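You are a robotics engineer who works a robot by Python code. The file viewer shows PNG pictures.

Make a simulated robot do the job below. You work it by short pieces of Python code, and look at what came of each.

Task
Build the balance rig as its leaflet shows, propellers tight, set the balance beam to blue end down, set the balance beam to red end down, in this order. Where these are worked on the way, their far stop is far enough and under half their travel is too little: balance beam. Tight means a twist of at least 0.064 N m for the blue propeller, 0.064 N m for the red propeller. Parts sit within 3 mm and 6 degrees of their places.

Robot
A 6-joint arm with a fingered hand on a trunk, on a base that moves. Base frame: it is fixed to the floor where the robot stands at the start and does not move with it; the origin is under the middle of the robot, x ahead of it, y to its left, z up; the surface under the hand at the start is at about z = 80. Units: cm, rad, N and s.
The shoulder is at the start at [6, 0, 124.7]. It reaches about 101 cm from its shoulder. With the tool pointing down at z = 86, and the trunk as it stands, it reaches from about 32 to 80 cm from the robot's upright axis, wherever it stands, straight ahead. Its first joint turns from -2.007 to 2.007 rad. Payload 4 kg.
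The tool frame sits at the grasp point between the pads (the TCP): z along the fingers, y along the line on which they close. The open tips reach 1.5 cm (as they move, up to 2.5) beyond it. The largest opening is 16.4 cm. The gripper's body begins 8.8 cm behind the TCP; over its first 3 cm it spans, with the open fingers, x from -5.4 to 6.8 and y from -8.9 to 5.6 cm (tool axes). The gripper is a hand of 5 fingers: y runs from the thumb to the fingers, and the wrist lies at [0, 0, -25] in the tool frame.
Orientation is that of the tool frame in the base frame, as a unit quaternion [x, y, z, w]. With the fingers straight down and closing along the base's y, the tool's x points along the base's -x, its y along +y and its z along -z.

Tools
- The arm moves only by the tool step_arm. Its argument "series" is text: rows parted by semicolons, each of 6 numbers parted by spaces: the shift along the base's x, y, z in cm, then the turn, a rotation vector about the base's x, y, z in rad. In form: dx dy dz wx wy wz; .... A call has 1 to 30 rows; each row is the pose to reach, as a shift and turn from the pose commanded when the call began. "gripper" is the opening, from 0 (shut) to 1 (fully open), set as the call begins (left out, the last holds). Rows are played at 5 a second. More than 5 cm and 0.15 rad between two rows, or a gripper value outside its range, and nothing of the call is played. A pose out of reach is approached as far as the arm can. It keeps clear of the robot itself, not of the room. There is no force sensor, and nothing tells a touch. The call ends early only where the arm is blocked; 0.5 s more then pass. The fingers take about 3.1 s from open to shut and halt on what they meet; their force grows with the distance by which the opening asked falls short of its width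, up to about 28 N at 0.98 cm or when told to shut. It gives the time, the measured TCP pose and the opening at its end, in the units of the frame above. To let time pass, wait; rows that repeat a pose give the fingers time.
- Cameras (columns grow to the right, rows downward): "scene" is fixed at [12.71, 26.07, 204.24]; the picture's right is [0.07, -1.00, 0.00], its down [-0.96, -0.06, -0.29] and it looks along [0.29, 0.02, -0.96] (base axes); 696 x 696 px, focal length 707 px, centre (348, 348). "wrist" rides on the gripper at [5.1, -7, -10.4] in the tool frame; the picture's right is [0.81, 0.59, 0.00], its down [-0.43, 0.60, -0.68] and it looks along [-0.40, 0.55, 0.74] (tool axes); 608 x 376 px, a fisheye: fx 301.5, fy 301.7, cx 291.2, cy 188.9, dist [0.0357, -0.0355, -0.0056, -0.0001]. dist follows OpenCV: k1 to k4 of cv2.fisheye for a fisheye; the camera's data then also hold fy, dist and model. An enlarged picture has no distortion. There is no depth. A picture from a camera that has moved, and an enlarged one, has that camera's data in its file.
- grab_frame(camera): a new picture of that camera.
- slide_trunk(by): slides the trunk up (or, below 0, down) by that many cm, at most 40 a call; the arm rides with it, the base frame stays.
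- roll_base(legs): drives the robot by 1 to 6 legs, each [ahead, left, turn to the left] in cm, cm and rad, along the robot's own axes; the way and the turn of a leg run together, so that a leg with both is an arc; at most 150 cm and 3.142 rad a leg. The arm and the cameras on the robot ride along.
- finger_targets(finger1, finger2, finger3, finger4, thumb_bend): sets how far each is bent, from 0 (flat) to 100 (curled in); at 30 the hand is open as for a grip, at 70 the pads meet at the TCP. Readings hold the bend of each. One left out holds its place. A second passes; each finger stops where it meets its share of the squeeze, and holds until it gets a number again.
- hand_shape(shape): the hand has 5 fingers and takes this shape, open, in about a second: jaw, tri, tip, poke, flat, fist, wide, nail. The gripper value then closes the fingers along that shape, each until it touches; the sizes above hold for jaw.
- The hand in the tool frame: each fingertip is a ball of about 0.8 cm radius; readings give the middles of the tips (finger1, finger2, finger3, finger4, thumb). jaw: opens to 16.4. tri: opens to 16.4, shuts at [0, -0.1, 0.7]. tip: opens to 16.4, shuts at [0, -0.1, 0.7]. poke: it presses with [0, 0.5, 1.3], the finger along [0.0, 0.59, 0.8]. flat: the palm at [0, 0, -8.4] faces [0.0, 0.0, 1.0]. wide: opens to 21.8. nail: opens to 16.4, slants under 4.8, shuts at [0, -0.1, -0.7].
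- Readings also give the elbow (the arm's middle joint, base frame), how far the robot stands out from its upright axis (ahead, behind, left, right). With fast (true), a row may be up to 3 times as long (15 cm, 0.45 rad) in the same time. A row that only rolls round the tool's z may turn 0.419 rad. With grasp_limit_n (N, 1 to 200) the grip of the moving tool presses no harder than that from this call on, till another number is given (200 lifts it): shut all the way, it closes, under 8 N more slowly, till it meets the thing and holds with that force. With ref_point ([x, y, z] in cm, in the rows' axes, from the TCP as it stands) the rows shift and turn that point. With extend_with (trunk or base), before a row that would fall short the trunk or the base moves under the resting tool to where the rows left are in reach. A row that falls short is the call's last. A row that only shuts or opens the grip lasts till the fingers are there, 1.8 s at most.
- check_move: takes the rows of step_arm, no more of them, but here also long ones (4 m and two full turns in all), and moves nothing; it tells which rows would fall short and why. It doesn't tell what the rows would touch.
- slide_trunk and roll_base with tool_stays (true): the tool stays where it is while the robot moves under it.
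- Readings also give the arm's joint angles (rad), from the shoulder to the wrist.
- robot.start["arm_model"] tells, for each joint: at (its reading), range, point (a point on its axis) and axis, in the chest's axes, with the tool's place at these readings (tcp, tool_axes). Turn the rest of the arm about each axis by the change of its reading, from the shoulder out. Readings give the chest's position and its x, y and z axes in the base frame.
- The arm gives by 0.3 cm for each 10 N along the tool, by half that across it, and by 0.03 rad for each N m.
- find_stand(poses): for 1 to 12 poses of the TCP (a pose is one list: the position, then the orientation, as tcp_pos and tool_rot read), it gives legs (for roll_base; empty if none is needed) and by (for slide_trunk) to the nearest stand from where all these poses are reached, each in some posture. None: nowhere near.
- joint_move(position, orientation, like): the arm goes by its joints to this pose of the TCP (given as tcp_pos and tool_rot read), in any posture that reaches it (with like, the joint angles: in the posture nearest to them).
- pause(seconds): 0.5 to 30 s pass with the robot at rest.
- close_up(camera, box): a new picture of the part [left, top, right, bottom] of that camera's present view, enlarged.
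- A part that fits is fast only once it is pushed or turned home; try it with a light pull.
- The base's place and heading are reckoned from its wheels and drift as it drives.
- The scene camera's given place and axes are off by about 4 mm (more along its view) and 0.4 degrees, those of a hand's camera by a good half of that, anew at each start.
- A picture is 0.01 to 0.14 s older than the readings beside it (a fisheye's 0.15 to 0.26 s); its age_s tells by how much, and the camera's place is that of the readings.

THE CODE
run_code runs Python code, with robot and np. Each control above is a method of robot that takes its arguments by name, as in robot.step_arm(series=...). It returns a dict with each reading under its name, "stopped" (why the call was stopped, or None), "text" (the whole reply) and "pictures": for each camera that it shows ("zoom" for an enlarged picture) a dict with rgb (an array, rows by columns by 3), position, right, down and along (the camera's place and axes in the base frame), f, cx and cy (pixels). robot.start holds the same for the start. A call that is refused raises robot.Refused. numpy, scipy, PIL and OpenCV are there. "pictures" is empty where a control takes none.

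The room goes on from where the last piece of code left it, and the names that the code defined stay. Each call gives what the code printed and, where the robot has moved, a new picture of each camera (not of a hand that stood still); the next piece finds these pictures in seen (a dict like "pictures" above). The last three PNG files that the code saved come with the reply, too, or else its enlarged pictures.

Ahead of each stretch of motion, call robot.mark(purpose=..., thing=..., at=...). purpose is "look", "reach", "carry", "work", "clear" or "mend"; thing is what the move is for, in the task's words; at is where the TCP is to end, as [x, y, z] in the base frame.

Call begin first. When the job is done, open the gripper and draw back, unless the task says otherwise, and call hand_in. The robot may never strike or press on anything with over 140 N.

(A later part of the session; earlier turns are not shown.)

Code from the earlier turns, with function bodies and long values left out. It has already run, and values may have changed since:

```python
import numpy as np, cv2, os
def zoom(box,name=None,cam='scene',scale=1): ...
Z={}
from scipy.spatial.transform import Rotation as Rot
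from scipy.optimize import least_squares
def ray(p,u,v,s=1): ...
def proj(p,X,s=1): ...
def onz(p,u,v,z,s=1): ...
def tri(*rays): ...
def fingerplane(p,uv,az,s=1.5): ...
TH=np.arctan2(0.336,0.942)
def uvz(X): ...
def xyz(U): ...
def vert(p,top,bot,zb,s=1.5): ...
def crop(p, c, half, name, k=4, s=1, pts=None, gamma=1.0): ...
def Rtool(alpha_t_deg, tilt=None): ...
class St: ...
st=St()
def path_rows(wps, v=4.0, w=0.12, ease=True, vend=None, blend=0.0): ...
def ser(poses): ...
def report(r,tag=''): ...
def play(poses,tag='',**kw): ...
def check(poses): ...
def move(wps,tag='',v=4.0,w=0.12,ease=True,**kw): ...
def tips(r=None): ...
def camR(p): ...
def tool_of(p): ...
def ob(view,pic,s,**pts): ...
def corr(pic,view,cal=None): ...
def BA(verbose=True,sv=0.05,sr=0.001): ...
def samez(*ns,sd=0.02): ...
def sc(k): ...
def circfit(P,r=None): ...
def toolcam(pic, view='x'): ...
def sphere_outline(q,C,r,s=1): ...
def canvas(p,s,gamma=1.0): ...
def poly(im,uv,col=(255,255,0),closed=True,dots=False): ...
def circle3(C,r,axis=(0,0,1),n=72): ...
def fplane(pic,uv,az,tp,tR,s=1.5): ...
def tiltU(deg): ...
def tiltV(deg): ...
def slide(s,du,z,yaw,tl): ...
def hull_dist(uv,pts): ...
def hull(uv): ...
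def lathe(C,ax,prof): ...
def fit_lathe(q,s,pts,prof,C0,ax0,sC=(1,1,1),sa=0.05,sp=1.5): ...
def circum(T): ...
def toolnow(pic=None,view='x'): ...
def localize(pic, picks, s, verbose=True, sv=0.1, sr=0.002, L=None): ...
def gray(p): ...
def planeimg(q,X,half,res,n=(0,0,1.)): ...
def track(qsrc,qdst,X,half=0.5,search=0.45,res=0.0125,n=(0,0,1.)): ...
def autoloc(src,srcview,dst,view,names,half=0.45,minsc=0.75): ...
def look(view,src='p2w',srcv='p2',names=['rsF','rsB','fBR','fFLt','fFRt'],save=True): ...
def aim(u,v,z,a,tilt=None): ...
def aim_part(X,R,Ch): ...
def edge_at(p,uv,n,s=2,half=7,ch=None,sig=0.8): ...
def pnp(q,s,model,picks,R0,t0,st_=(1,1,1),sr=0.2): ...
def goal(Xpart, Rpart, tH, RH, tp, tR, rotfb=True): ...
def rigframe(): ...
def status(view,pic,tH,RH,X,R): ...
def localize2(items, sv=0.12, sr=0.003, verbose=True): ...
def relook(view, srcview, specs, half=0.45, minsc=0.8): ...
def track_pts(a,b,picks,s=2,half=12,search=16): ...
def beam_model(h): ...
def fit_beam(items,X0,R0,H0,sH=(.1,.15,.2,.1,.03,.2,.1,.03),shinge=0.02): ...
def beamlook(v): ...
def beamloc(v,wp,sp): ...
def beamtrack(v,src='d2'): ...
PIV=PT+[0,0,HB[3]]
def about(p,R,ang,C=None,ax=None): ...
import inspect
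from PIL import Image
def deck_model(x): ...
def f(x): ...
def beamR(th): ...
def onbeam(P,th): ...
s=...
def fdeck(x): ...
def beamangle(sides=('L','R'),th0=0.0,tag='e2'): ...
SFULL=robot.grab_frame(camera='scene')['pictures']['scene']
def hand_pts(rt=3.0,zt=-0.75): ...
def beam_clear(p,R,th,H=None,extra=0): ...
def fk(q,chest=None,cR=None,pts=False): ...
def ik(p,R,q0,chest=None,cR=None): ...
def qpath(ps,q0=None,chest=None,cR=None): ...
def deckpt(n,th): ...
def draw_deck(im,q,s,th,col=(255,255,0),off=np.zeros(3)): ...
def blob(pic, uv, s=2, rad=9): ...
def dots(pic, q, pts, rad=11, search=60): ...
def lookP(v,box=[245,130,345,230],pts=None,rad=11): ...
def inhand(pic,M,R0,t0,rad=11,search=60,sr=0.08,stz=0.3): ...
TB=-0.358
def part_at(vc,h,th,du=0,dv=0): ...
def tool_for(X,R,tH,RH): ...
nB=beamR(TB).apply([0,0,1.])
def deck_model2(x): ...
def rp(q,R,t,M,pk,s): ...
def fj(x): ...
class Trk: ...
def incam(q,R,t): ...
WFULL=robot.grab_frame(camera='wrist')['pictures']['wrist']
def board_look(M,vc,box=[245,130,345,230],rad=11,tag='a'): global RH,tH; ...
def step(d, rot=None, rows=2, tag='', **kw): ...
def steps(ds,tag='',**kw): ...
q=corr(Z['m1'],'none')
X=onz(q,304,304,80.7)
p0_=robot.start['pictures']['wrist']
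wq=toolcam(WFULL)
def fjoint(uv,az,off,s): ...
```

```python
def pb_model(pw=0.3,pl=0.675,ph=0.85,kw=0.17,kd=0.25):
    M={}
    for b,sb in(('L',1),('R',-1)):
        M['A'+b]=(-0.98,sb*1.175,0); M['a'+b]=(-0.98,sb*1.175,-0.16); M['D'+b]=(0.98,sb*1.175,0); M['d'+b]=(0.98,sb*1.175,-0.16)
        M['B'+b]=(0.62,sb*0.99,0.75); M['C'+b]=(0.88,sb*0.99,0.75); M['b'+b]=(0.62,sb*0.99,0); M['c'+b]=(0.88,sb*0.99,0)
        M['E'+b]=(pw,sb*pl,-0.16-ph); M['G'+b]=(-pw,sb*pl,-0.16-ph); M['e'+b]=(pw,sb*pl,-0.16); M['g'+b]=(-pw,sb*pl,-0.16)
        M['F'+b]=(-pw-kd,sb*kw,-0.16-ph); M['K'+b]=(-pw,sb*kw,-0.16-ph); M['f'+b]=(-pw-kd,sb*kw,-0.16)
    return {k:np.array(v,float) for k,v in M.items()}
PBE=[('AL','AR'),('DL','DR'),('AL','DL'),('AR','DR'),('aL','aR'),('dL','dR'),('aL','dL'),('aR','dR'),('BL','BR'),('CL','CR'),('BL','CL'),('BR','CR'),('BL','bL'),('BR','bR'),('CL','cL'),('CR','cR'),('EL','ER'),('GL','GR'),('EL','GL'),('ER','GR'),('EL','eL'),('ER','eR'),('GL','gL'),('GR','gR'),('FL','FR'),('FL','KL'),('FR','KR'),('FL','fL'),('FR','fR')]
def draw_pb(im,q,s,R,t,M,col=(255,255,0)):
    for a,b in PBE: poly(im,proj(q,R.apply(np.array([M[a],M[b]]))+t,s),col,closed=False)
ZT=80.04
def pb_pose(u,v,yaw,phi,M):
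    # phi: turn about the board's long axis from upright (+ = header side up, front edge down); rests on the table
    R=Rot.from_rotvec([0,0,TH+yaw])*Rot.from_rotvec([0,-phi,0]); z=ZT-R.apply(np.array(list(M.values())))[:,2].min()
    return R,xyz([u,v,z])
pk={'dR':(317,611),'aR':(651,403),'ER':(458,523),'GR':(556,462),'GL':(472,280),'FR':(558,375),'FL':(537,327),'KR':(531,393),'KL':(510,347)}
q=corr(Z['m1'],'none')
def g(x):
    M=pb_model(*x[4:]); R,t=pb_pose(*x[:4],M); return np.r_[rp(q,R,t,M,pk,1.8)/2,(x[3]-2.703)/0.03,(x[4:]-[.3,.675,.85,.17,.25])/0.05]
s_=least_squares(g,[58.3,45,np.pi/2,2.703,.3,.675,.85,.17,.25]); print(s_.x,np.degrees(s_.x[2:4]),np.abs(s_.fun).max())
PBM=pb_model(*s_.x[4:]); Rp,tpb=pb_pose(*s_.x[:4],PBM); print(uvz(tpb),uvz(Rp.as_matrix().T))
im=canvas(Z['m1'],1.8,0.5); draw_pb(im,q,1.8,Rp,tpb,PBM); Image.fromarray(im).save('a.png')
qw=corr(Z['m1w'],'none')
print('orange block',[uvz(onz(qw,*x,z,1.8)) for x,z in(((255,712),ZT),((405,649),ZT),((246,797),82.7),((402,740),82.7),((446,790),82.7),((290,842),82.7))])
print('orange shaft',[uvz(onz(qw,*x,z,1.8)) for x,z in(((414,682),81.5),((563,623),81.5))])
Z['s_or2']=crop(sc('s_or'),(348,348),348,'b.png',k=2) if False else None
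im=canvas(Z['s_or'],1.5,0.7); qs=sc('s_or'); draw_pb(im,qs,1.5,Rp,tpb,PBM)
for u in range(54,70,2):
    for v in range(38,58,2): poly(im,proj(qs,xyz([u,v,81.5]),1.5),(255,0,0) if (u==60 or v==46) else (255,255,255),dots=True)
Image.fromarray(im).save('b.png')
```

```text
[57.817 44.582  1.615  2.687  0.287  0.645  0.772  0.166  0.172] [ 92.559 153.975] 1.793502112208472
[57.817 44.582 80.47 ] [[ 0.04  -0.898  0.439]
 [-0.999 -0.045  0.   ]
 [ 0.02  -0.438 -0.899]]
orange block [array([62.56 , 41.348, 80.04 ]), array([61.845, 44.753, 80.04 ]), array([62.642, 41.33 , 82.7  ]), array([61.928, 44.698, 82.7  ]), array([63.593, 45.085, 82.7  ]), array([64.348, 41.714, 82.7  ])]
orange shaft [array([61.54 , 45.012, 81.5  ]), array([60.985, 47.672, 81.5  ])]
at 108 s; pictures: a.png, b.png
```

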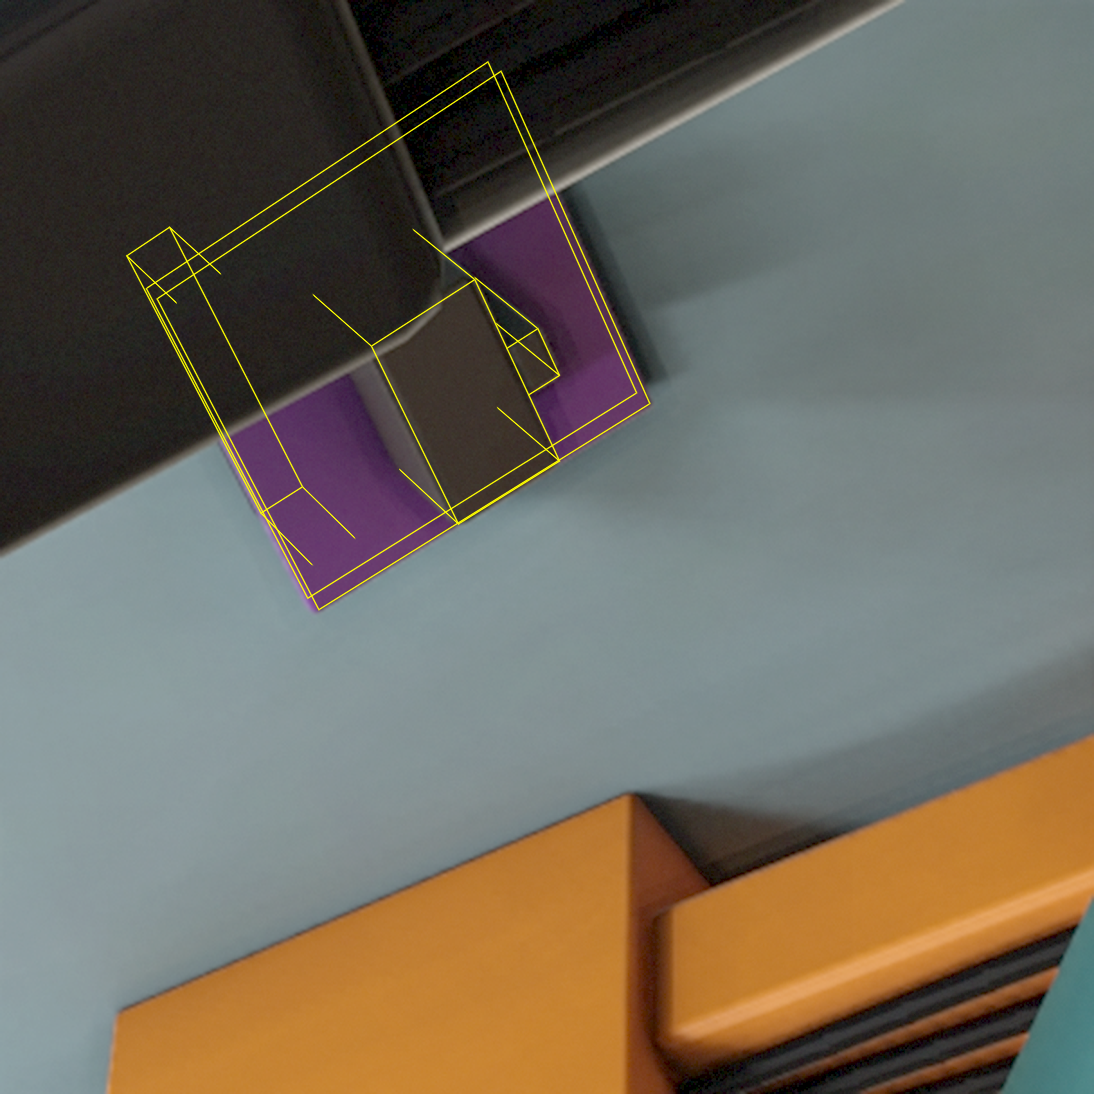

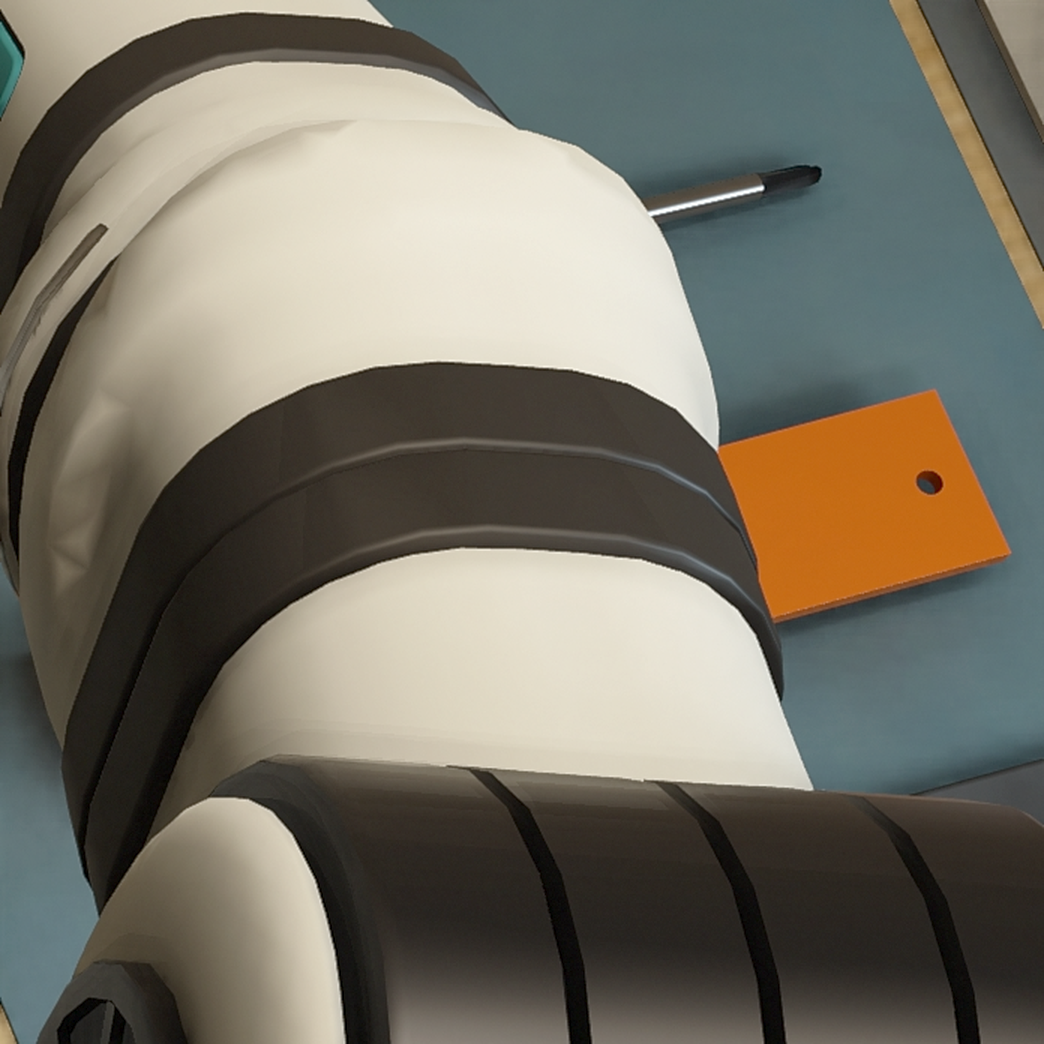

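```python
PBM=pb_model(0.29,0.645,0.83,0.166,0.17); Rp,tpb=pb_pose(57.8,44.58,1.615,2.70,PBM)
AZ={'f1':-18,'f2':54,'f3':126,'f4':198,'th':270}
def chain(mode,r=2.5):
    if mode=='flat': return [(4.5,-8.9,1.15),(8.3,-5.4,1.1),(10.8,-3.1,0.9),(11.8,-1.1,0.85)]
    if mode=='nail': return [(4.5,-8.9,1.15),(5.2+0.53*r,-3.5-0.28*r,1.1),(r+2.2,-1.3,0.9),(r,-0.8,0.85)]
    return [(4.5,-8.9,1.15),(3.75+0.43*r,-3.9-0.012*r*r,1.1),(r,-1.5,0.9),(r,0.7,0.85)]
def hand(cfg):
    pts=[];nm=[]
    for k,az in AZ.items():
        c,s=np.cos(np.radians(az)),np.sin(np.radians(az)); ch=np.array(chain(*cfg[k]))
        for a,b in zip(ch[:-1],ch[1:]):
            for t in np.linspace(0,1,5): r_,z_,rad=a+(b-a)*t; pts.append([r_*c,r_*s,z_,rad]); nm.append(k)
        c,s=np.cos(np.radians(az+36)),np.sin(np.radians(az+36)); pts.append([3.6*c,3.6*s,-10.8,2.05]); nm.append('lobe')
    for p in([5.3,-7.3,-11.2,1.9],[4.3,-5.9,-14,1.6],[0,0,-12,4.6],[0,0,-15,4.2],[0,0,-19,4.2],[0,0,-25,5.5]): pts.append(p); nm.append('body')
    return np.array(pts),nm
def boxd(P,c,h): return np.linalg.norm(np.maximum(np.abs(P-c)-h,0),axis=1)
def clear(p,R,HN,th,extra=()):
    H,nm=HN; Wp=R.apply(H[:,:3])+p; B=beamR(th).inv().apply(Wp-PIV); U=uvz(Wp)
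    D={'beam':boxd(B,(0,0,0.2),(0.85,18.35,1.05)),'deck':boxd(B,(0,0,2.0),(2,4.7,0.22)),'sock':boxd(B,(0,0.1,2.6),(0.55,3.75,0.5)),
       'pegs':np.minimum(boxd(B,(0,16.8,1.3),(.4,.4,.6)),boxd(B,(0,-16.8,1.3),(.4,.4,.6))),
       'post':boxd(U,(50.48,37.54,87.5),(2.4,2.5,5)),'plank':boxd(U,(50.48,37.54,82),(2.35,23,0.8)),
       'feet':np.minimum(boxd(U,(50.5,18,80.6),(5.8,2.5,0.67)),boxd(U,(50.5,57.05,80.6),(5.8,2.5,0.67))),
       'stops':np.minimum(boxd(U,(50.5,22.55,84),(1.3,1.3,1.4)),boxd(U,(50.5,52.6,84),(1.3,1.3,1.4)))}
    for n,c,h in extra: D[n]=boxd(U,c,h)
    return {n:(round(float((d-H[:,3]).min()),1),nm[int((d-H[:,3]).argmin())]) for n,d in D.items()}
def worst(ps,HN,th,extra=()):
    out=[]
    for p,R in ps:
        c=clear(p,R,HN,th,extra); n=min(c,key=lambda k:c[k][0]); out.append((c[n][0],n,c[n][1]))
    return out
HP=hand({'f1':('flat',),'f2':('pad',2.55),'f3':('pad',2.55),'f4':('pad',2.55),'th':('pad',2.55)})
ORA=[('oblock',(63.1,43.1,81.4),(1.25,1.9,1.35)),('oshaft',(61.9,47,81.9),(0.8,2,0.7)),('omotor',(60.2,53,82.3),(1.6,2.5,2.3))]
PP=np.array([0.38,0,-0.22]); Pw=Rp.apply(PP)+tpb; print('pinch point',uvz(Pw))
ALP=np.degrees(1.615)+72; Rg=Rtool(ALP); PT_=np.array([0.64*np.cos(np.radians(-18)),0.64*np.sin(np.radians(-18)),0.7])
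pg=Pw-Rg.apply(PT_); print('tcp',uvz(pg),'chord dir',uvz(Rg.apply([np.cos(np.radians(72)),np.sin(np.radians(72)),0])))
print(clear(pg,Rg,HP,TB,ORA))
up=(st.p+nB*5.0,st.R)
hv=(pg+[0,0,3.2]+xyz([0.3,0.2,0]),Rg)
p_,R_=st.p,st.R; st.p,st.R=up
ps=path_rows([(xyz([53,44,101]),Rtool(60,tiltU(-10))),(xyz([58.3,45.5,97]),Rtool(150)),(xyz([58.3,45.3,92]),Rg),hv],v=4,w=0.145); 
print(len(ps),worst(ps,HP,TB,ORA)); print(qpath(ps)[::3].round(2)); st.p,st.R=p_,R_
```

```text
pinch point [57.811 44.331 80.82 ]
tcp [57.783 44.97  81.52 ] chord dir [-0.999 -0.044  0.   ]
{'beam': (1.0, 'f2'), 'deck': (1.2, 'f2'), 'sock': (2.7, 'body'), 'pegs': (4.9, 'f3'), 'post': (1.4, 'lobe'), 'plank': (1.1, 'f2'), 'feet': (6.1, 'f3'), 'stops': (2.8, 'f3'), 'oblock': (0.4, 'th'), 'oshaft': (0.2, 'th'), 'omotor': (0.6, 'f4')}
24 [(2.6, 'sock', 'f4'), (2.9, 'sock', 'f4'), (3.3, 'sock', 'f4'), (3.7, 'sock', 'th'), (4.1, 'sock', 'th'), (4.5, 'sock', 'th'), (4.9, 'sock', 'th'), (5.3, 'sock', 'th'), (5.2, 'sock', 'th'), (5.1, 'sock', 'th'), (5.2, 'sock', 'th'), (5.4, 'deck', 'th'), (5.5, 'deck', 'th'), (5.1, 'deck', 'f1'), (3.7, 'sock', 'f1'), (2.4, 'sock', 'f1'), (1.8, 'sock', 'f1'), (1.9, 'deck', 'f1'), (2.6, 'deck', 'f1'), (3.5, 'deck', 'f2'), (2.6, 'deck', 'f2'), (0.3, 'deck', 'f2'), (0.4, 'deck', 'f2'), (0.5, 'deck', 'f2')]
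[[-1.21  1.09  0.    0.99 -0.23  1.37  0.89  0.  ]
 [-1.2   1.03  0.    1.05 -0.21  1.28  0.48  0.  ]
 [-1.17  0.99  0.    1.08 -0.16  1.22  0.02  0.  ]
 [-1.15  0.99  0.    1.08 -0.13  1.17 -0.43  0.  ]
 [-1.13  1.01  0.    1.07 -0.11  1.11 -0.88  0.  ]
 [-1.11  1.04  0.    1.04 -0.06  1.08 -1.35  0.  ]
 [-1.08  1.09  0.    0.97 -0.01  1.09 -1.83  0.  ]
 [-1.07  1.24  0.    0.91  0.    0.99 -2.14  0.  ]]
at 108 s; pictures: none, as the robot has not moved
```

```python
robot.mark(purpose='mend',thing='purple board',at=hv[0].round(1).tolist())
p_,R_=st.p.copy(),st.R
r=play([(p_+nB*0.3,R_)]*2+path_rows([(p_+nB*5.0,R_)],v=3.0),'rise',gripper=0.22,grasp_limit_n=8); tips()
r=robot.finger_targets(finger1=0,finger2=61,finger3=61,finger4=61,thumb_bend=61); report(r,'shape'); tips()
hv=(xyz([58.5,46.2,84.9]),Rg)
ps=path_rows([(xyz([53,44,101]),Rtool(60,tiltU(-10))),(xyz([58.6,46.3,97.5]),Rtool(150)),(xyz([58.7,46.6,92]),Rg),hv],v=4,w=0.145)
wr=worst(ps,HP,TB,ORA); print(min(wr)); c=check(ps); print(c)
if c.startswith('every') and min(wr)[0]>0.9:
    r=play(ps,'hover fallen'); tips()
    Z['m2w']=zoom([190,40,430,280],cam='wrist'); im=canvas(Z['m2w'],2,0.55); draw_pb(im,corr(Z['m2w'],'none'),2,Rp,tpb,PBM); Image.fromarray(im).save('a.png')
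```

```text
rise t 109.7 stopped None uvz [50.449 42.703 98.   ] err(uvz) [-0.175  0.117  0.124] rot err [-0.001  0.002 -0.003] open 3.56
tips [[11.22, -3.68, -1.12], [1.46, 2.12, -0.76], [-1.54, 2.02, -0.78], [-11.28, -3.58, -1.12], [-0.01, -2.56, -0.81]] r [11.808  2.574  2.54  11.834  2.56 ] bend [0.0, 67.0, 67.0, 0.0, 55.0] q [-1.211, 1.077, 0.0, 1.007, -0.225, 1.372, 0.946]
shape t 111.0 stopped None uvz [50.451 42.681 97.98 ] err(uvz) [-0.173  0.094  0.104] rot err [-0.001  0.002 -0.003] open 10.28
tips [[11.62, -3.73, -1.46], [1.17, 1.66, -0.54], [-1.24, 1.63, -0.63], [-9.77, -3.21, -0.01], [0.0, -1.76, -0.38]] r [12.204  2.031  2.048 10.284  1.76 ] bend [0.0, 70.0, 70.0, 19.0, 61.0] q [-1.211, 1.077, 0.0, 1.007, -0.225, 1.372, 0.946]
(0.8, 'oshaft', 'th')
every row is in reach
fingertips at the last pose, as now bent (base frame): [[44.1, 51.9, 86.5], [38.0, 61.8, 85.6], [37.8, 64.2, 85.7], [42.0, 73.2, 85.1], [41.3, 63.3, 85.5]]
at 111 s; pictures: scene, wrist
```

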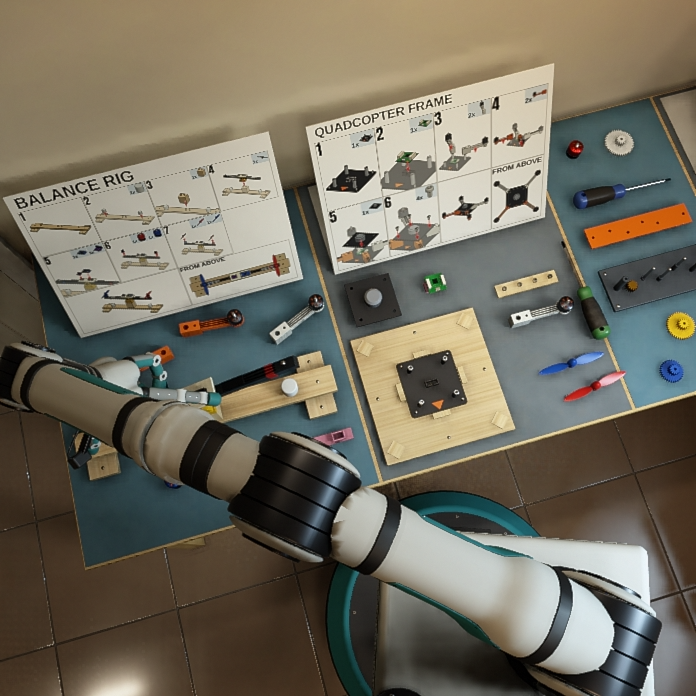

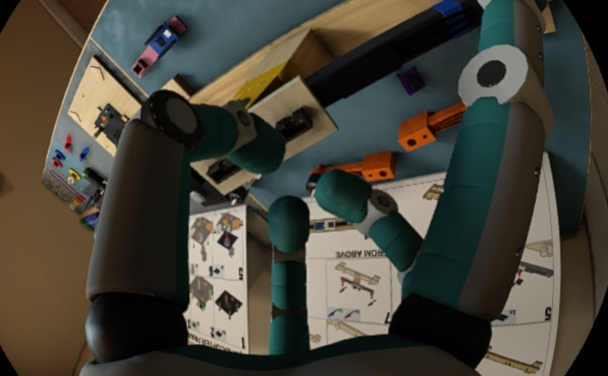

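```python
c=robot.check_move(series='0 0 0 0 0 0'); print(c['text']); print(c.keys())
def tipsnow():
    import re
    t=robot.check_move(series='0 0 0 0 0 0')['text']; T=np.array(eval(t.split('(base frame): ')[1].split('\n')[0])); T=st.R.inv().apply(T-st.p)
    print('tips r',np.hypot(T[:,0],T[:,1]).round(2),'z',T[:,2].round(2)); return T
tipsnow()
Z['m2']=zoom([385,55,435,105],cam='wrist'); im=canvas(Z['m2'],1.8,0.5); draw_pb(im,corr(Z['m2'],'none'),1.8,Rp,tpb,PBM); Image.fromarray(im).save('a.png')
Z['m2o']=zoom([380,60,500,180],cam='wrist'); Image.fromarray(canvas(Z['m2o'],1.8,0.5)).save('b.png')
```

```text
every row is in reach
fingertips at the last pose, as now bent (base frame): [[25.9, 66.4, 95.1], [34.4, 58.9, 98.0], [35.1, 56.8, 99.0], [33.4, 47.5, 101.8], [31.6, 56.7, 98.5]]
dict_keys(['stopped', 'text', 'every row is in reach', 'fingertips at the last pose, as now bent (base frame)', 'pictures'])
tips r [12.14  1.95  1.94 10.39  1.83] z [-1.5  -0.65 -0.75 -0.21 -0.61]
at 111 s; pictures: scene, wrist, a.png, b.png
```

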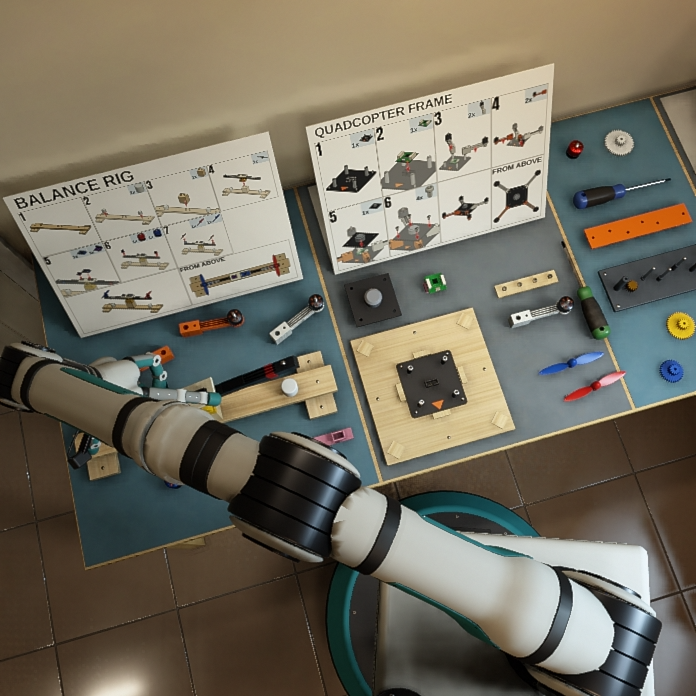

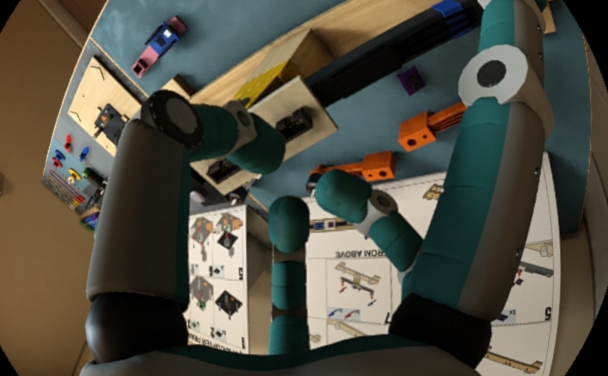

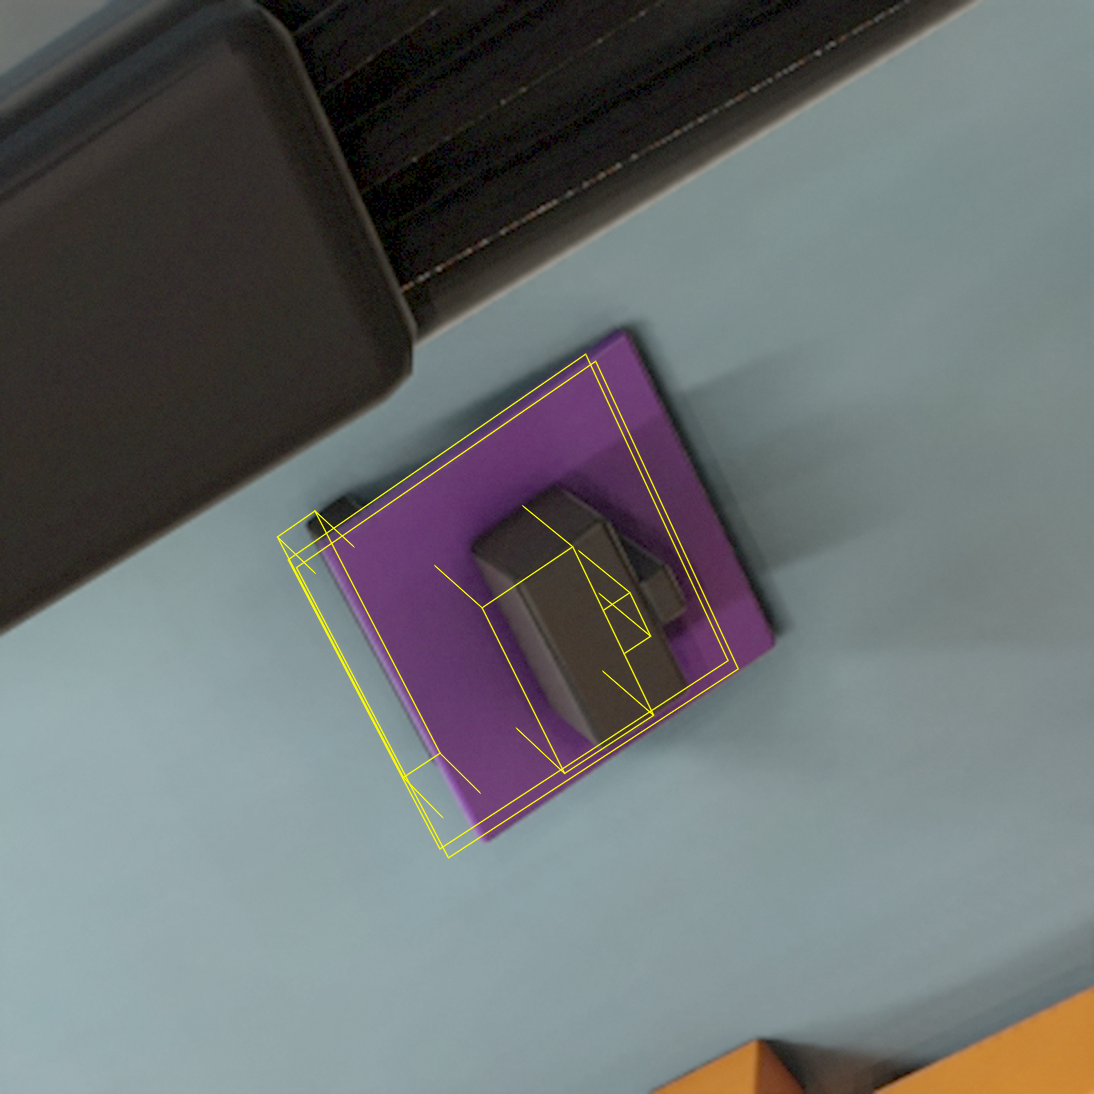

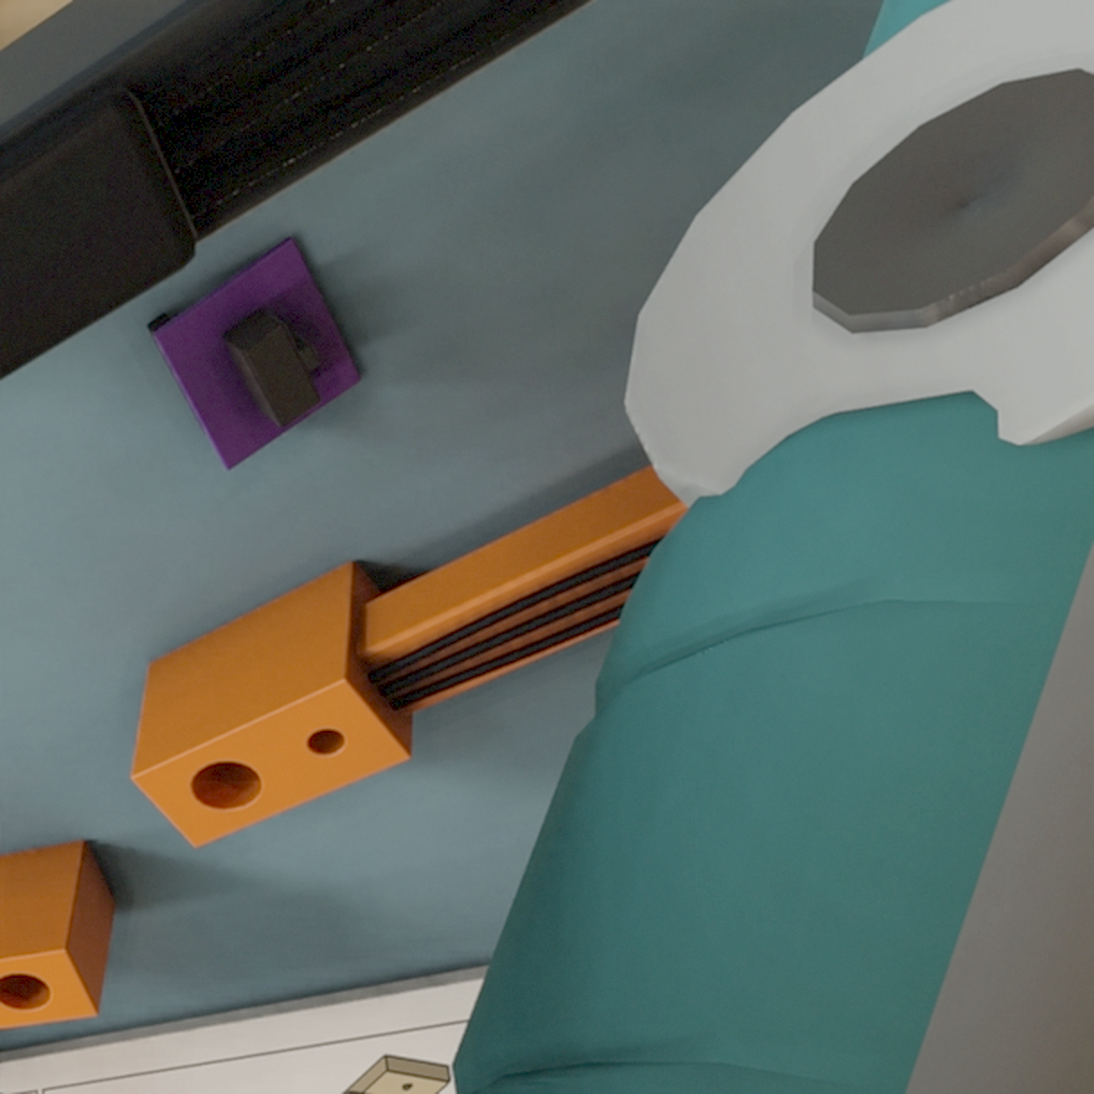

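```python
Rp,tpb=pb_pose(57.8,44.78,1.615,2.70,PBM)
HP2=hand({'f1':('flat',),'f2':('pad',2.55),'f3':('pad',2.55),'f4':('flat',),'th':('pad',2.55)})
ps=path_rows([(xyz([53,44,101]),Rtool(60,tiltU(-10))),(xyz([58.6,46.6,98.5]),Rg)],v=4,w=0.145)
wr=worst(ps,HP2,TB,ORA); print(min(wr)); c=check(ps); print(c)
if c.startswith('every') and min(wr)[0]>0.9:
    r=play(ps,'above fallen',grasp_limit_n=200); tips()
    r=robot.finger_targets(finger1=0,finger2=61,finger3=61,finger4=61,thumb_bend=61); report(r,'shape'); tips()
```

```text
(2.9, 'sock', 'f2')
every row is in reach
fingertips at the last pose, as now bent (base frame): [[44.1, 52.3, 100.1], [38.0, 62.3, 99.2], [37.8, 64.7, 99.3], [42.0, 73.6, 98.7], [41.3, 63.7, 99.1]]
above fallen t 116.0 stopped None uvz [58.684 46.593 98.61 ] err(uvz) [ 0.084 -0.007  0.11 ] rot err [-0.001  0.002 -0.003] open 9.73
tips [[11.07, -3.64, -1.04], [1.54, 2.13, 0.62], [-1.69, 2.14, 0.64], [-2.5, -0.7, 0.77], [0.0, -2.58, 0.69]] r [11.653  2.628  2.727  2.596  2.58 ] bend [7.0, 61.0, 61.0, 61.0, 61.0] q [-1.084, 1.096, 0.0, 0.908, 0.0, 1.134, -2.129]
shape t 117.6 stopped None uvz [58.551 46.577 98.61 ] err(uvz) [-0.049 -0.023  0.11 ] rot err [-0.001  0.002 -0.003] open 9.73
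tips [[11.07, -3.64, -1.04], [1.54, 2.13, 0.62], [-1.69, 2.14, 0.64], [-2.5, -0.7, 0.77], [0.0, -2.58, 0.69]] r [11.653  2.628  2.727  2.596  2.58 ] bend [7.0, 61.0, 61.0, 61.0, 61.0] q [-1.086, 1.094, 0.0, 0.909, 0.0, 1.134, -2.126]
at 118 s; pictures: scene, wrist
```

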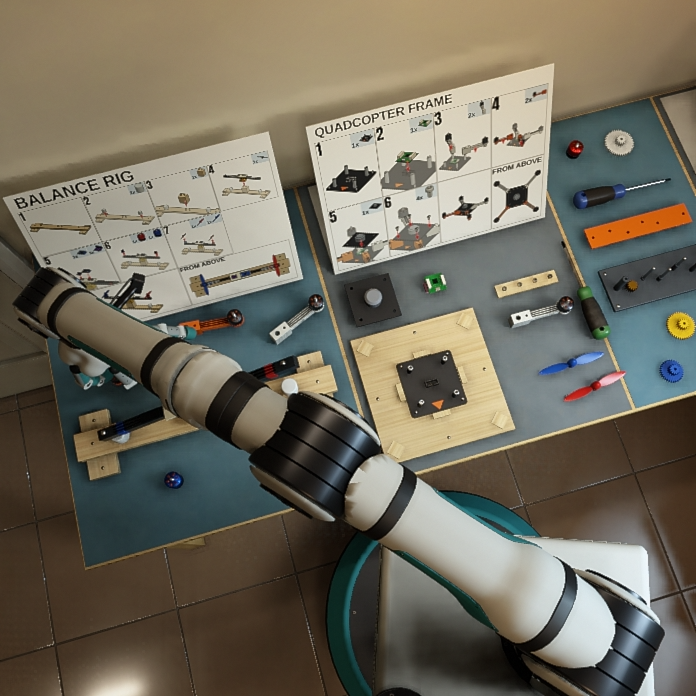

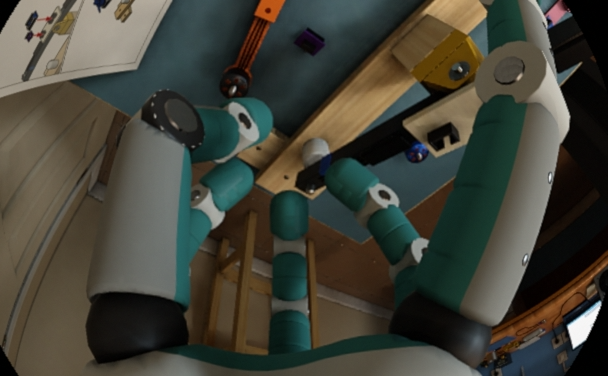

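```python
hv=(xyz([58.3,45.9,85.0]),Rg)
ps=path_rows([(xyz([58.7,46.6,92]),Rg),hv],v=3.5); wr=worst(ps,HP,TB,ORA); print(wr)
r=play(ps,'hover fallen')
Z['m3w']=zoom([190,40,430,280],cam='wrist'); im=canvas(Z['m3w'],2,0.55); draw_pb(im,corr(Z['m3w'],'none'),2,Rp,tpb,PBM); Image.fromarray(im).save('a.png')
c=proj(corr(robot.grab_frame(camera='wrist')['pictures']['wrist'],'none'),tpb); 
Z['m3']=zoom([int(c[0]-40),int(c[1]-40),int(c[0]+40),int(c[1]+40)],cam='wrist'); Image.fromarray(canvas(Z['m3'],2,0.45)).save('b.png')
```

```text
[(5.3, 'deck', 'f2'), (4.1, 'deck', 'f2'), (2.7, 'deck', 'f2'), (1.3, 'deck', 'f2'), (1.1, 'deck', 'f2'), (0.9, 'oshaft', 'th')]
hover fallen t 119.2 stopped None uvz [58.197 45.673 85.08 ] err(uvz) [-0.103 -0.227  0.08 ] rot err [-0.001  0.002 -0.003] open 9.73
at 119 s; pictures: scene, wrist, a.png, b.png
```

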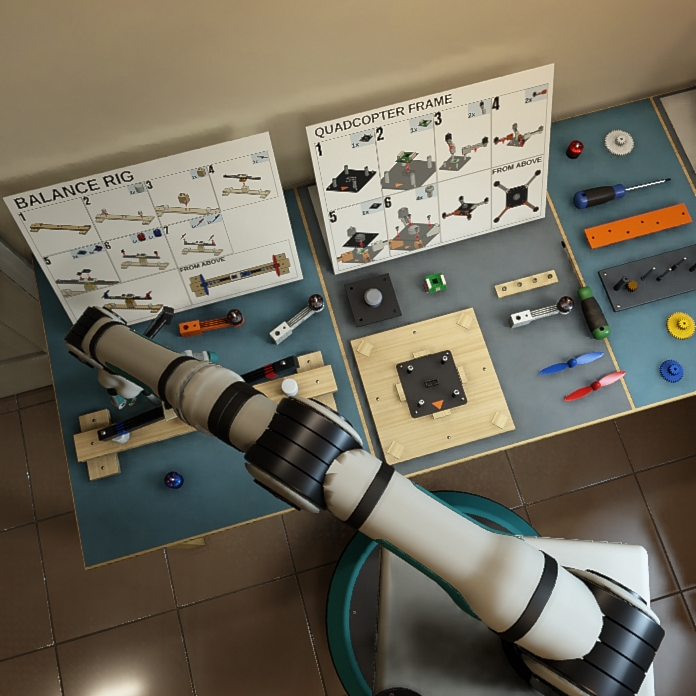

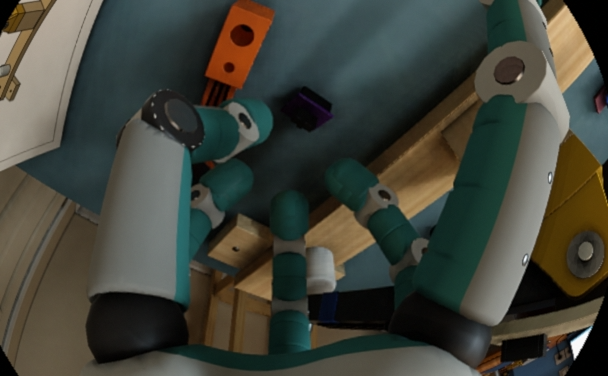

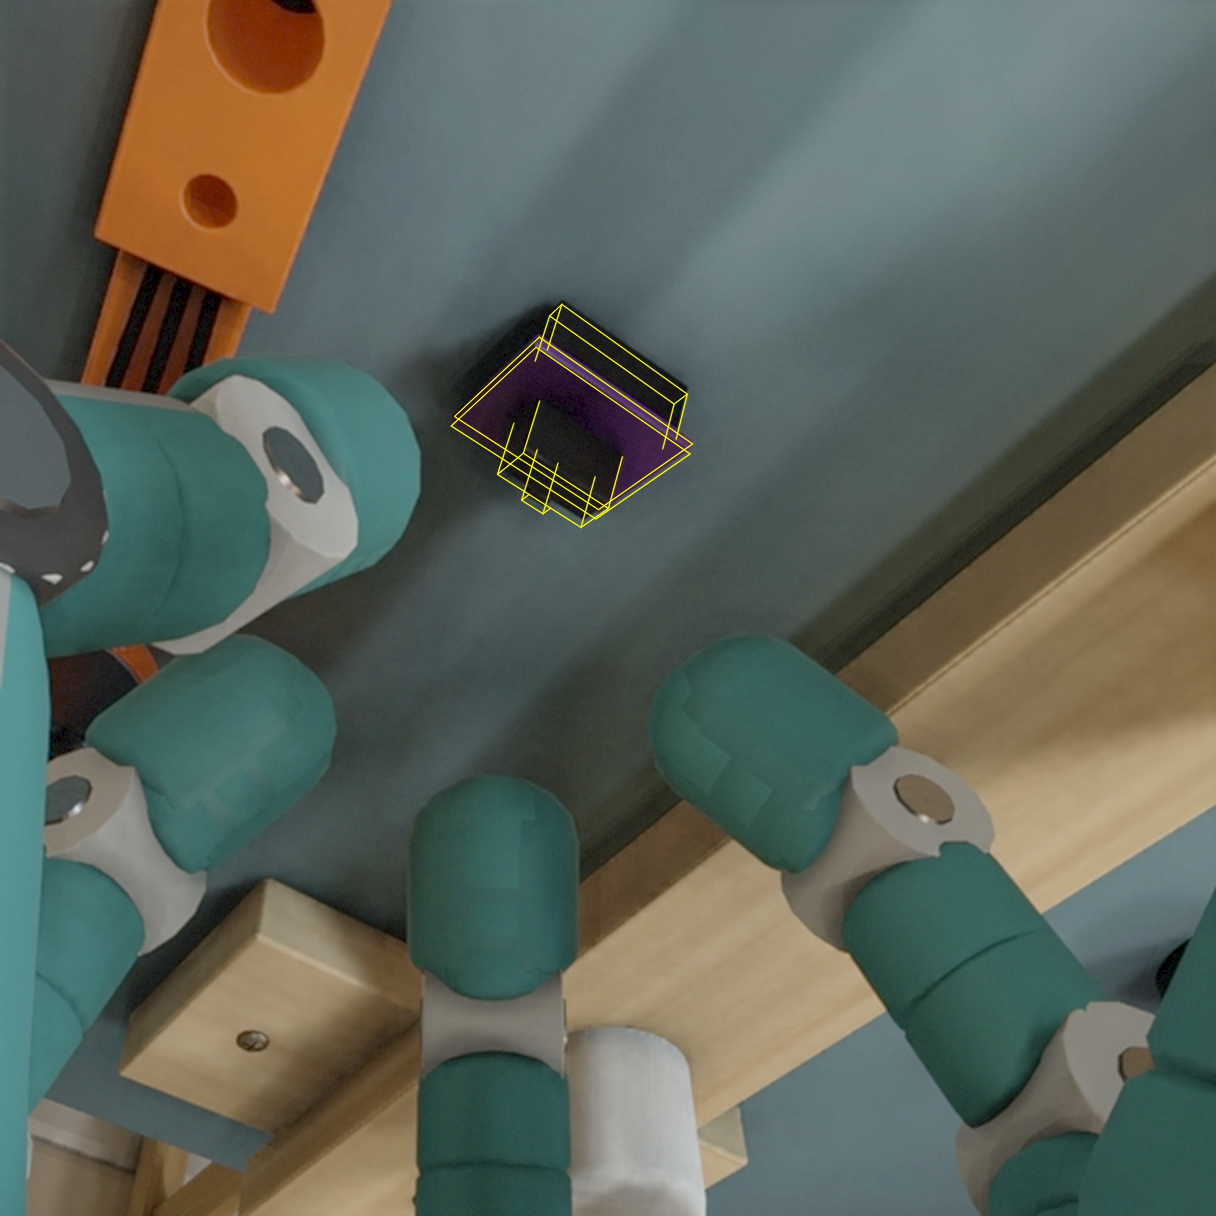

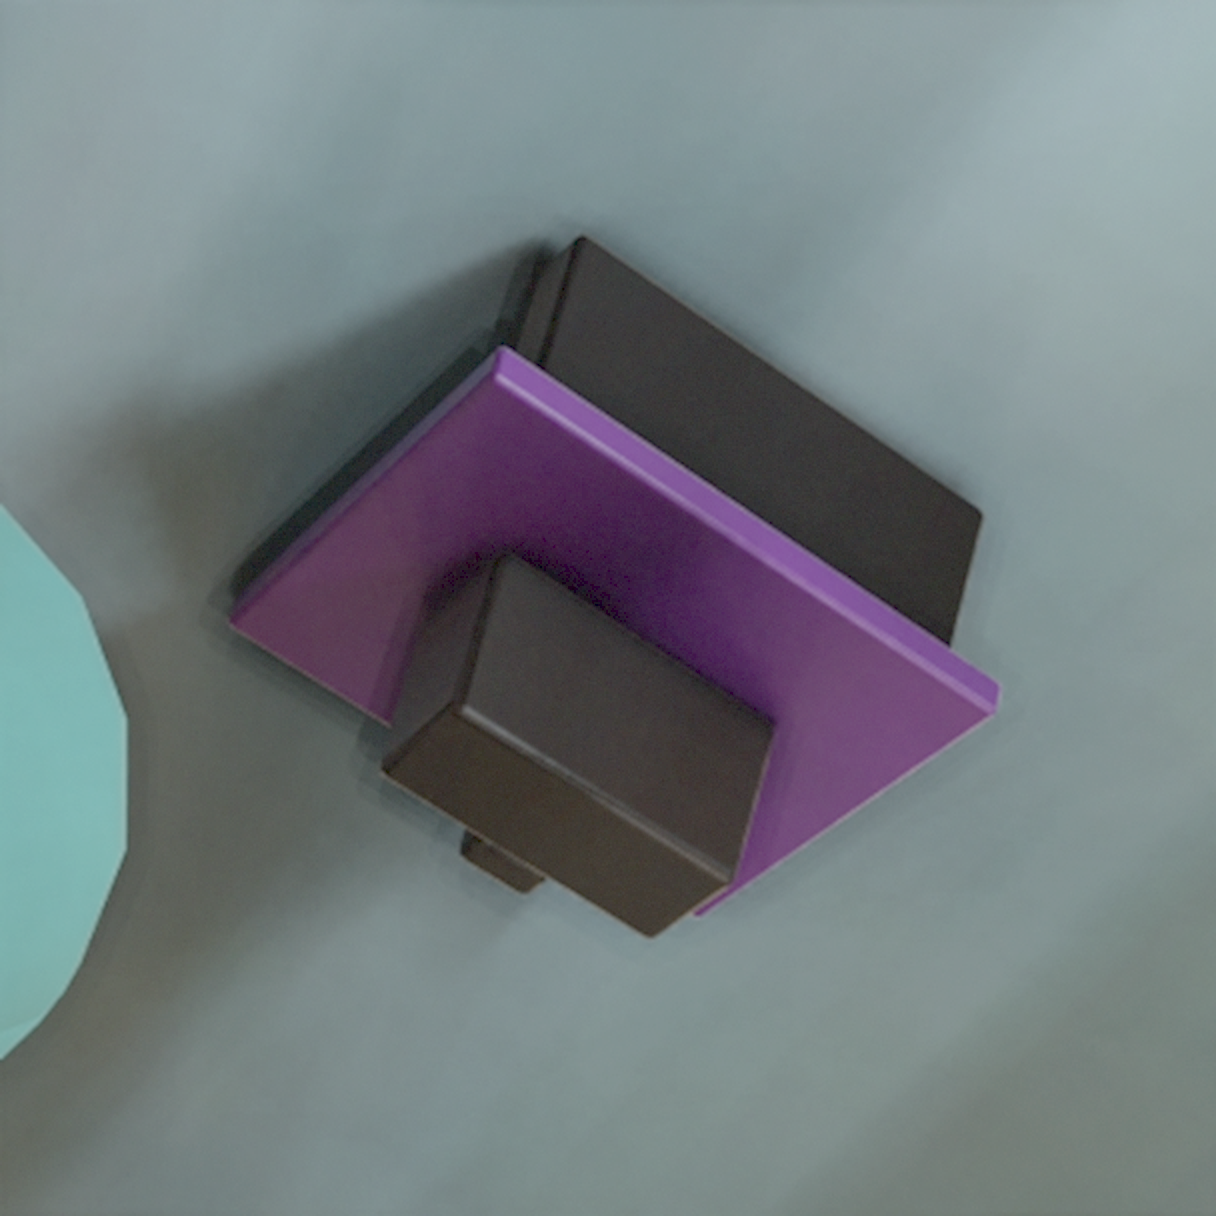

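```python
pk3={'CR':(581,236),'CL':(984,515),'DR':(501,346),'dR':(499,379),'DL':(1000,686),'dL':(996,713),'aR':(229,626),'aL':(698,917),'ER':(462,709),'EL':(733,882),'GR':(381,771),'GL':(650,939),'eR':(510,553),'eL':(776,724),'FR':(460,855),'FL':(526,894)}
q=corr(Z['m3'],'none')
def pbm2(x):
    M=pb_model(*x[:5])
    for k in M:
        if k[0] in'EGegFKf': M[k]=M[k]+[x[5],x[6],0]
        if k[0] in'FK': M[k]=M[k]+[0,0,x[7]]
    return M
def g(x):
    M=pbm2(x[6:]); R,t=pb_pose(*x[:4],M); R=Rot.from_rotvec(xyz([0,x[5],0]))*R
    return np.r_[rp(q,R,t+[0,0,x[4]],M,pk3,2)/2,(x[3]-2.703)/0.02,x[4]/0.2,x[5]/0.005,(x[6:]-[.3,.66,.85,.17,.2,0,0,0])/[.05,.05,.1,.05,.1,.05,.05,.05]]
s_=least_squares(g,[57.8,44.8,1.615,2.703,0,0,.3,.66,.85,.17,.2,0,0,0]); x=s_.x; print(x.round(3),np.degrees(x[2:4]),np.abs(s_.fun).max(),np.sqrt(np.diag(np.linalg.inv(s_.jac.T@s_.jac))).round(3))
Rp,tpb=pb_pose(*x[:4],pbm2(x[6:])); tpb=tpb+[0,0,x[4]]
im=canvas(Z['m3'],2,0.45); draw_pb(im,q,2,Rp,tpb,pbm2(x[6:])); Image.fromarray(im).save('a.png')
tp,tR=tool_of(Z['m3']); print(uvz(tp),uvz(tp-st.p))
qw=corr(Z['m3w'],'none'); print('orange',uvz(onz(qw,273,312,82.7,2)),uvz(onz(qw,248,305,82.6,2)),uvz(onz(qw,236,355,82.6,2)))
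```

```text
[57.827 44.719  1.628  2.677  0.017 -0.004  0.281  0.643  0.764  0.158  0.184 -0.015  0.012  0.008] [ 93.255 153.403] 2.265809631250363 [0.013 0.012 0.002 0.004 0.033 0.003 0.005 0.004 0.009 0.006 0.017 0.01  0.006 0.013]
[58.126 45.885 85.095] [-0.174 -0.015  0.095]
orange [61.827 44.773 82.7  ] [62.049 44.91  82.6  ] [61.872 45.444 82.6  ]
at 119 s; pictures: a.png
```

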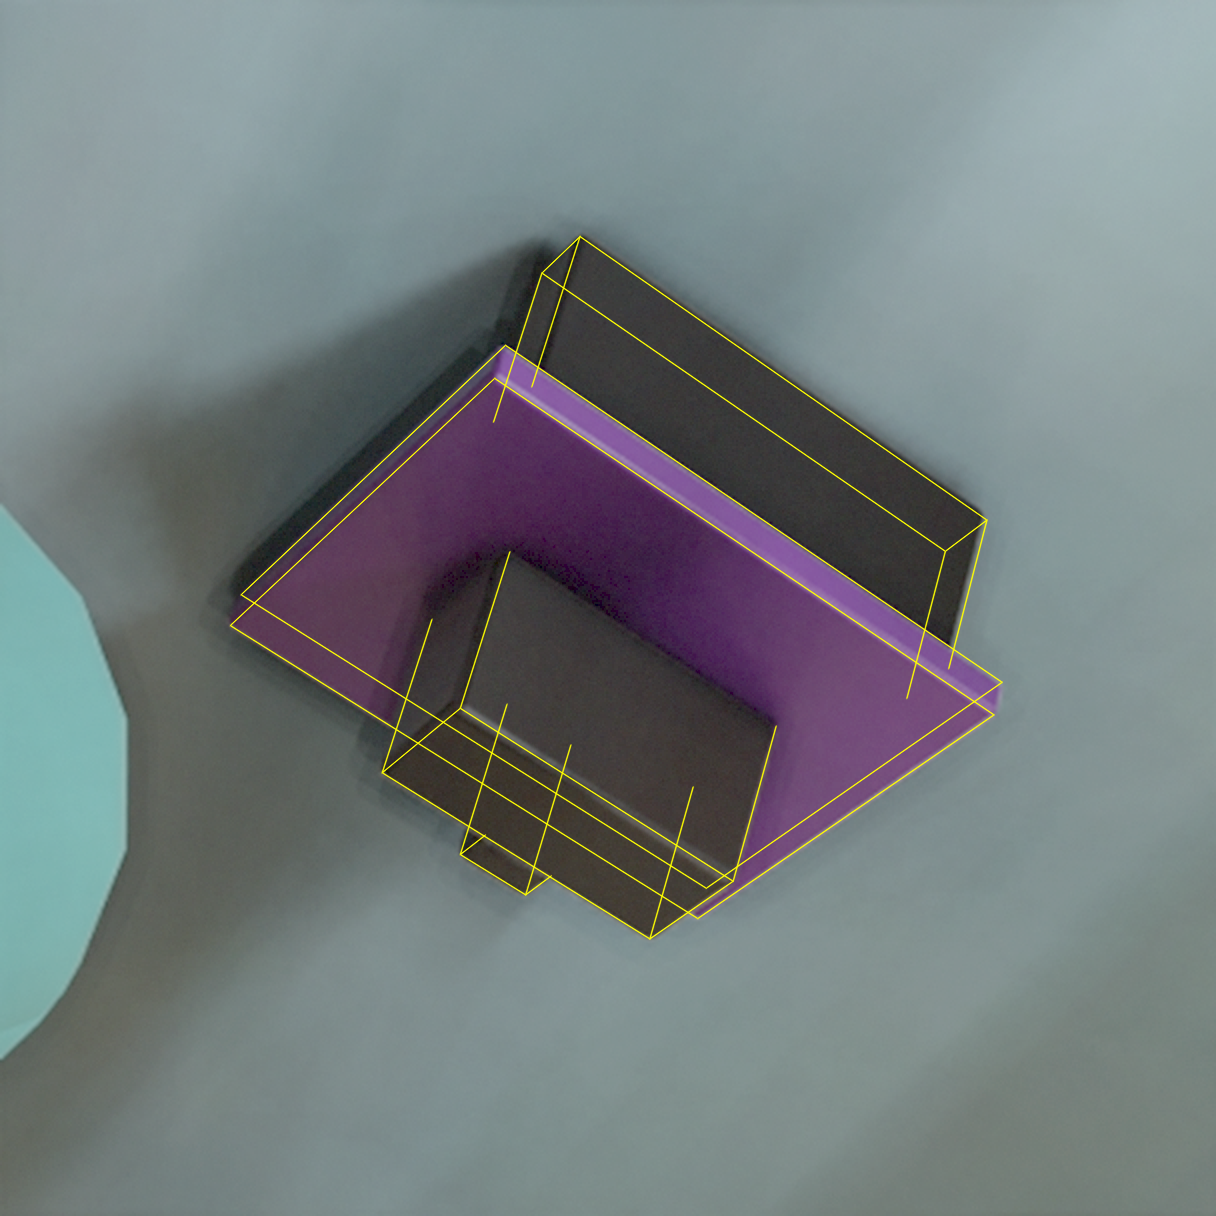

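```python
PBM=pb_model(0.285,0.643,0.775,0.16,0.18)
for k in PBM:
    if k[0] in'BC': PBM[k][2]=0.78
WB={'R':Rp,'t':tpb}
PP=np.array([0.42,0,-0.24]); PT_=np.array([0.61,-0.2,0.66])
Rg=Rtool(93.26+72); Pw=Rp.apply(PP)+tpb; pg=Pw-Rg.apply(PT_); print(uvz(Pw),uvz(pg))
cmd=pg-xyz([-0.1,-0.05,0.1])
ps=path_rows([(cmd+xyz([0.1,0.25,1.3]),Rg),(cmd,Rg)],v=1.3); print(worst(ps,HP,TB,ORA))
r=play(ps,'down fallen'); tips()
def pb_look(R,t,names=None,tag='a',half=40):
    # R,t: expected pose in the world; returns picture
    w=robot.grab_frame(camera='wrist')['pictures']['wrist']; c=proj(corr(w,'none'),t)
    pic=zoom([int(c[0]-half),int(c[1]-half),int(c[0]+half),int(c[1]+half)],cam='wrist')
    im=canvas(pic,2,0.45); Image.fromarray(im).save(tag+'_raw.png'); draw_pb(im,corr(pic,'none'),2,R,t,PBM); Image.fromarray(im).save(tag+'.png'); return pic
Z['m4']=pb_look(Rp,tpb)
```

```text
[57.842 44.451 80.898] [57.804 45.092 81.558]
[(0.5, 'oshaft', 'th'), (-0.2, 'oshaft', 'th'), (-0.2, 'oshaft', 'th'), (-0.0, 'oshaft', 'th'), (0.0, 'oshaft', 'th')]
down fallen t 120.7 stopped None uvz [57.853 45.127 81.79 ] err(uvz) [-0.051 -0.015  0.332] rot err [-0.001  0.002  0.001] open 9.73
tips [[11.07, -3.64, -1.04], [1.51, 1.99, 0.69], [-1.69, 2.14, 0.64], [-2.5, -0.7, 0.77], [0.02, -2.58, 0.6]] r [11.653  2.498  2.727  2.596  2.58 ] bend [7.0, 62.0, 61.0, 61.0, 61.0] q [-1.077, 1.37, 0.0, 0.84, 0.002, 0.934, -2.155]
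at 121 s; pictures: scene, wrist, a_raw.png, a.png
```

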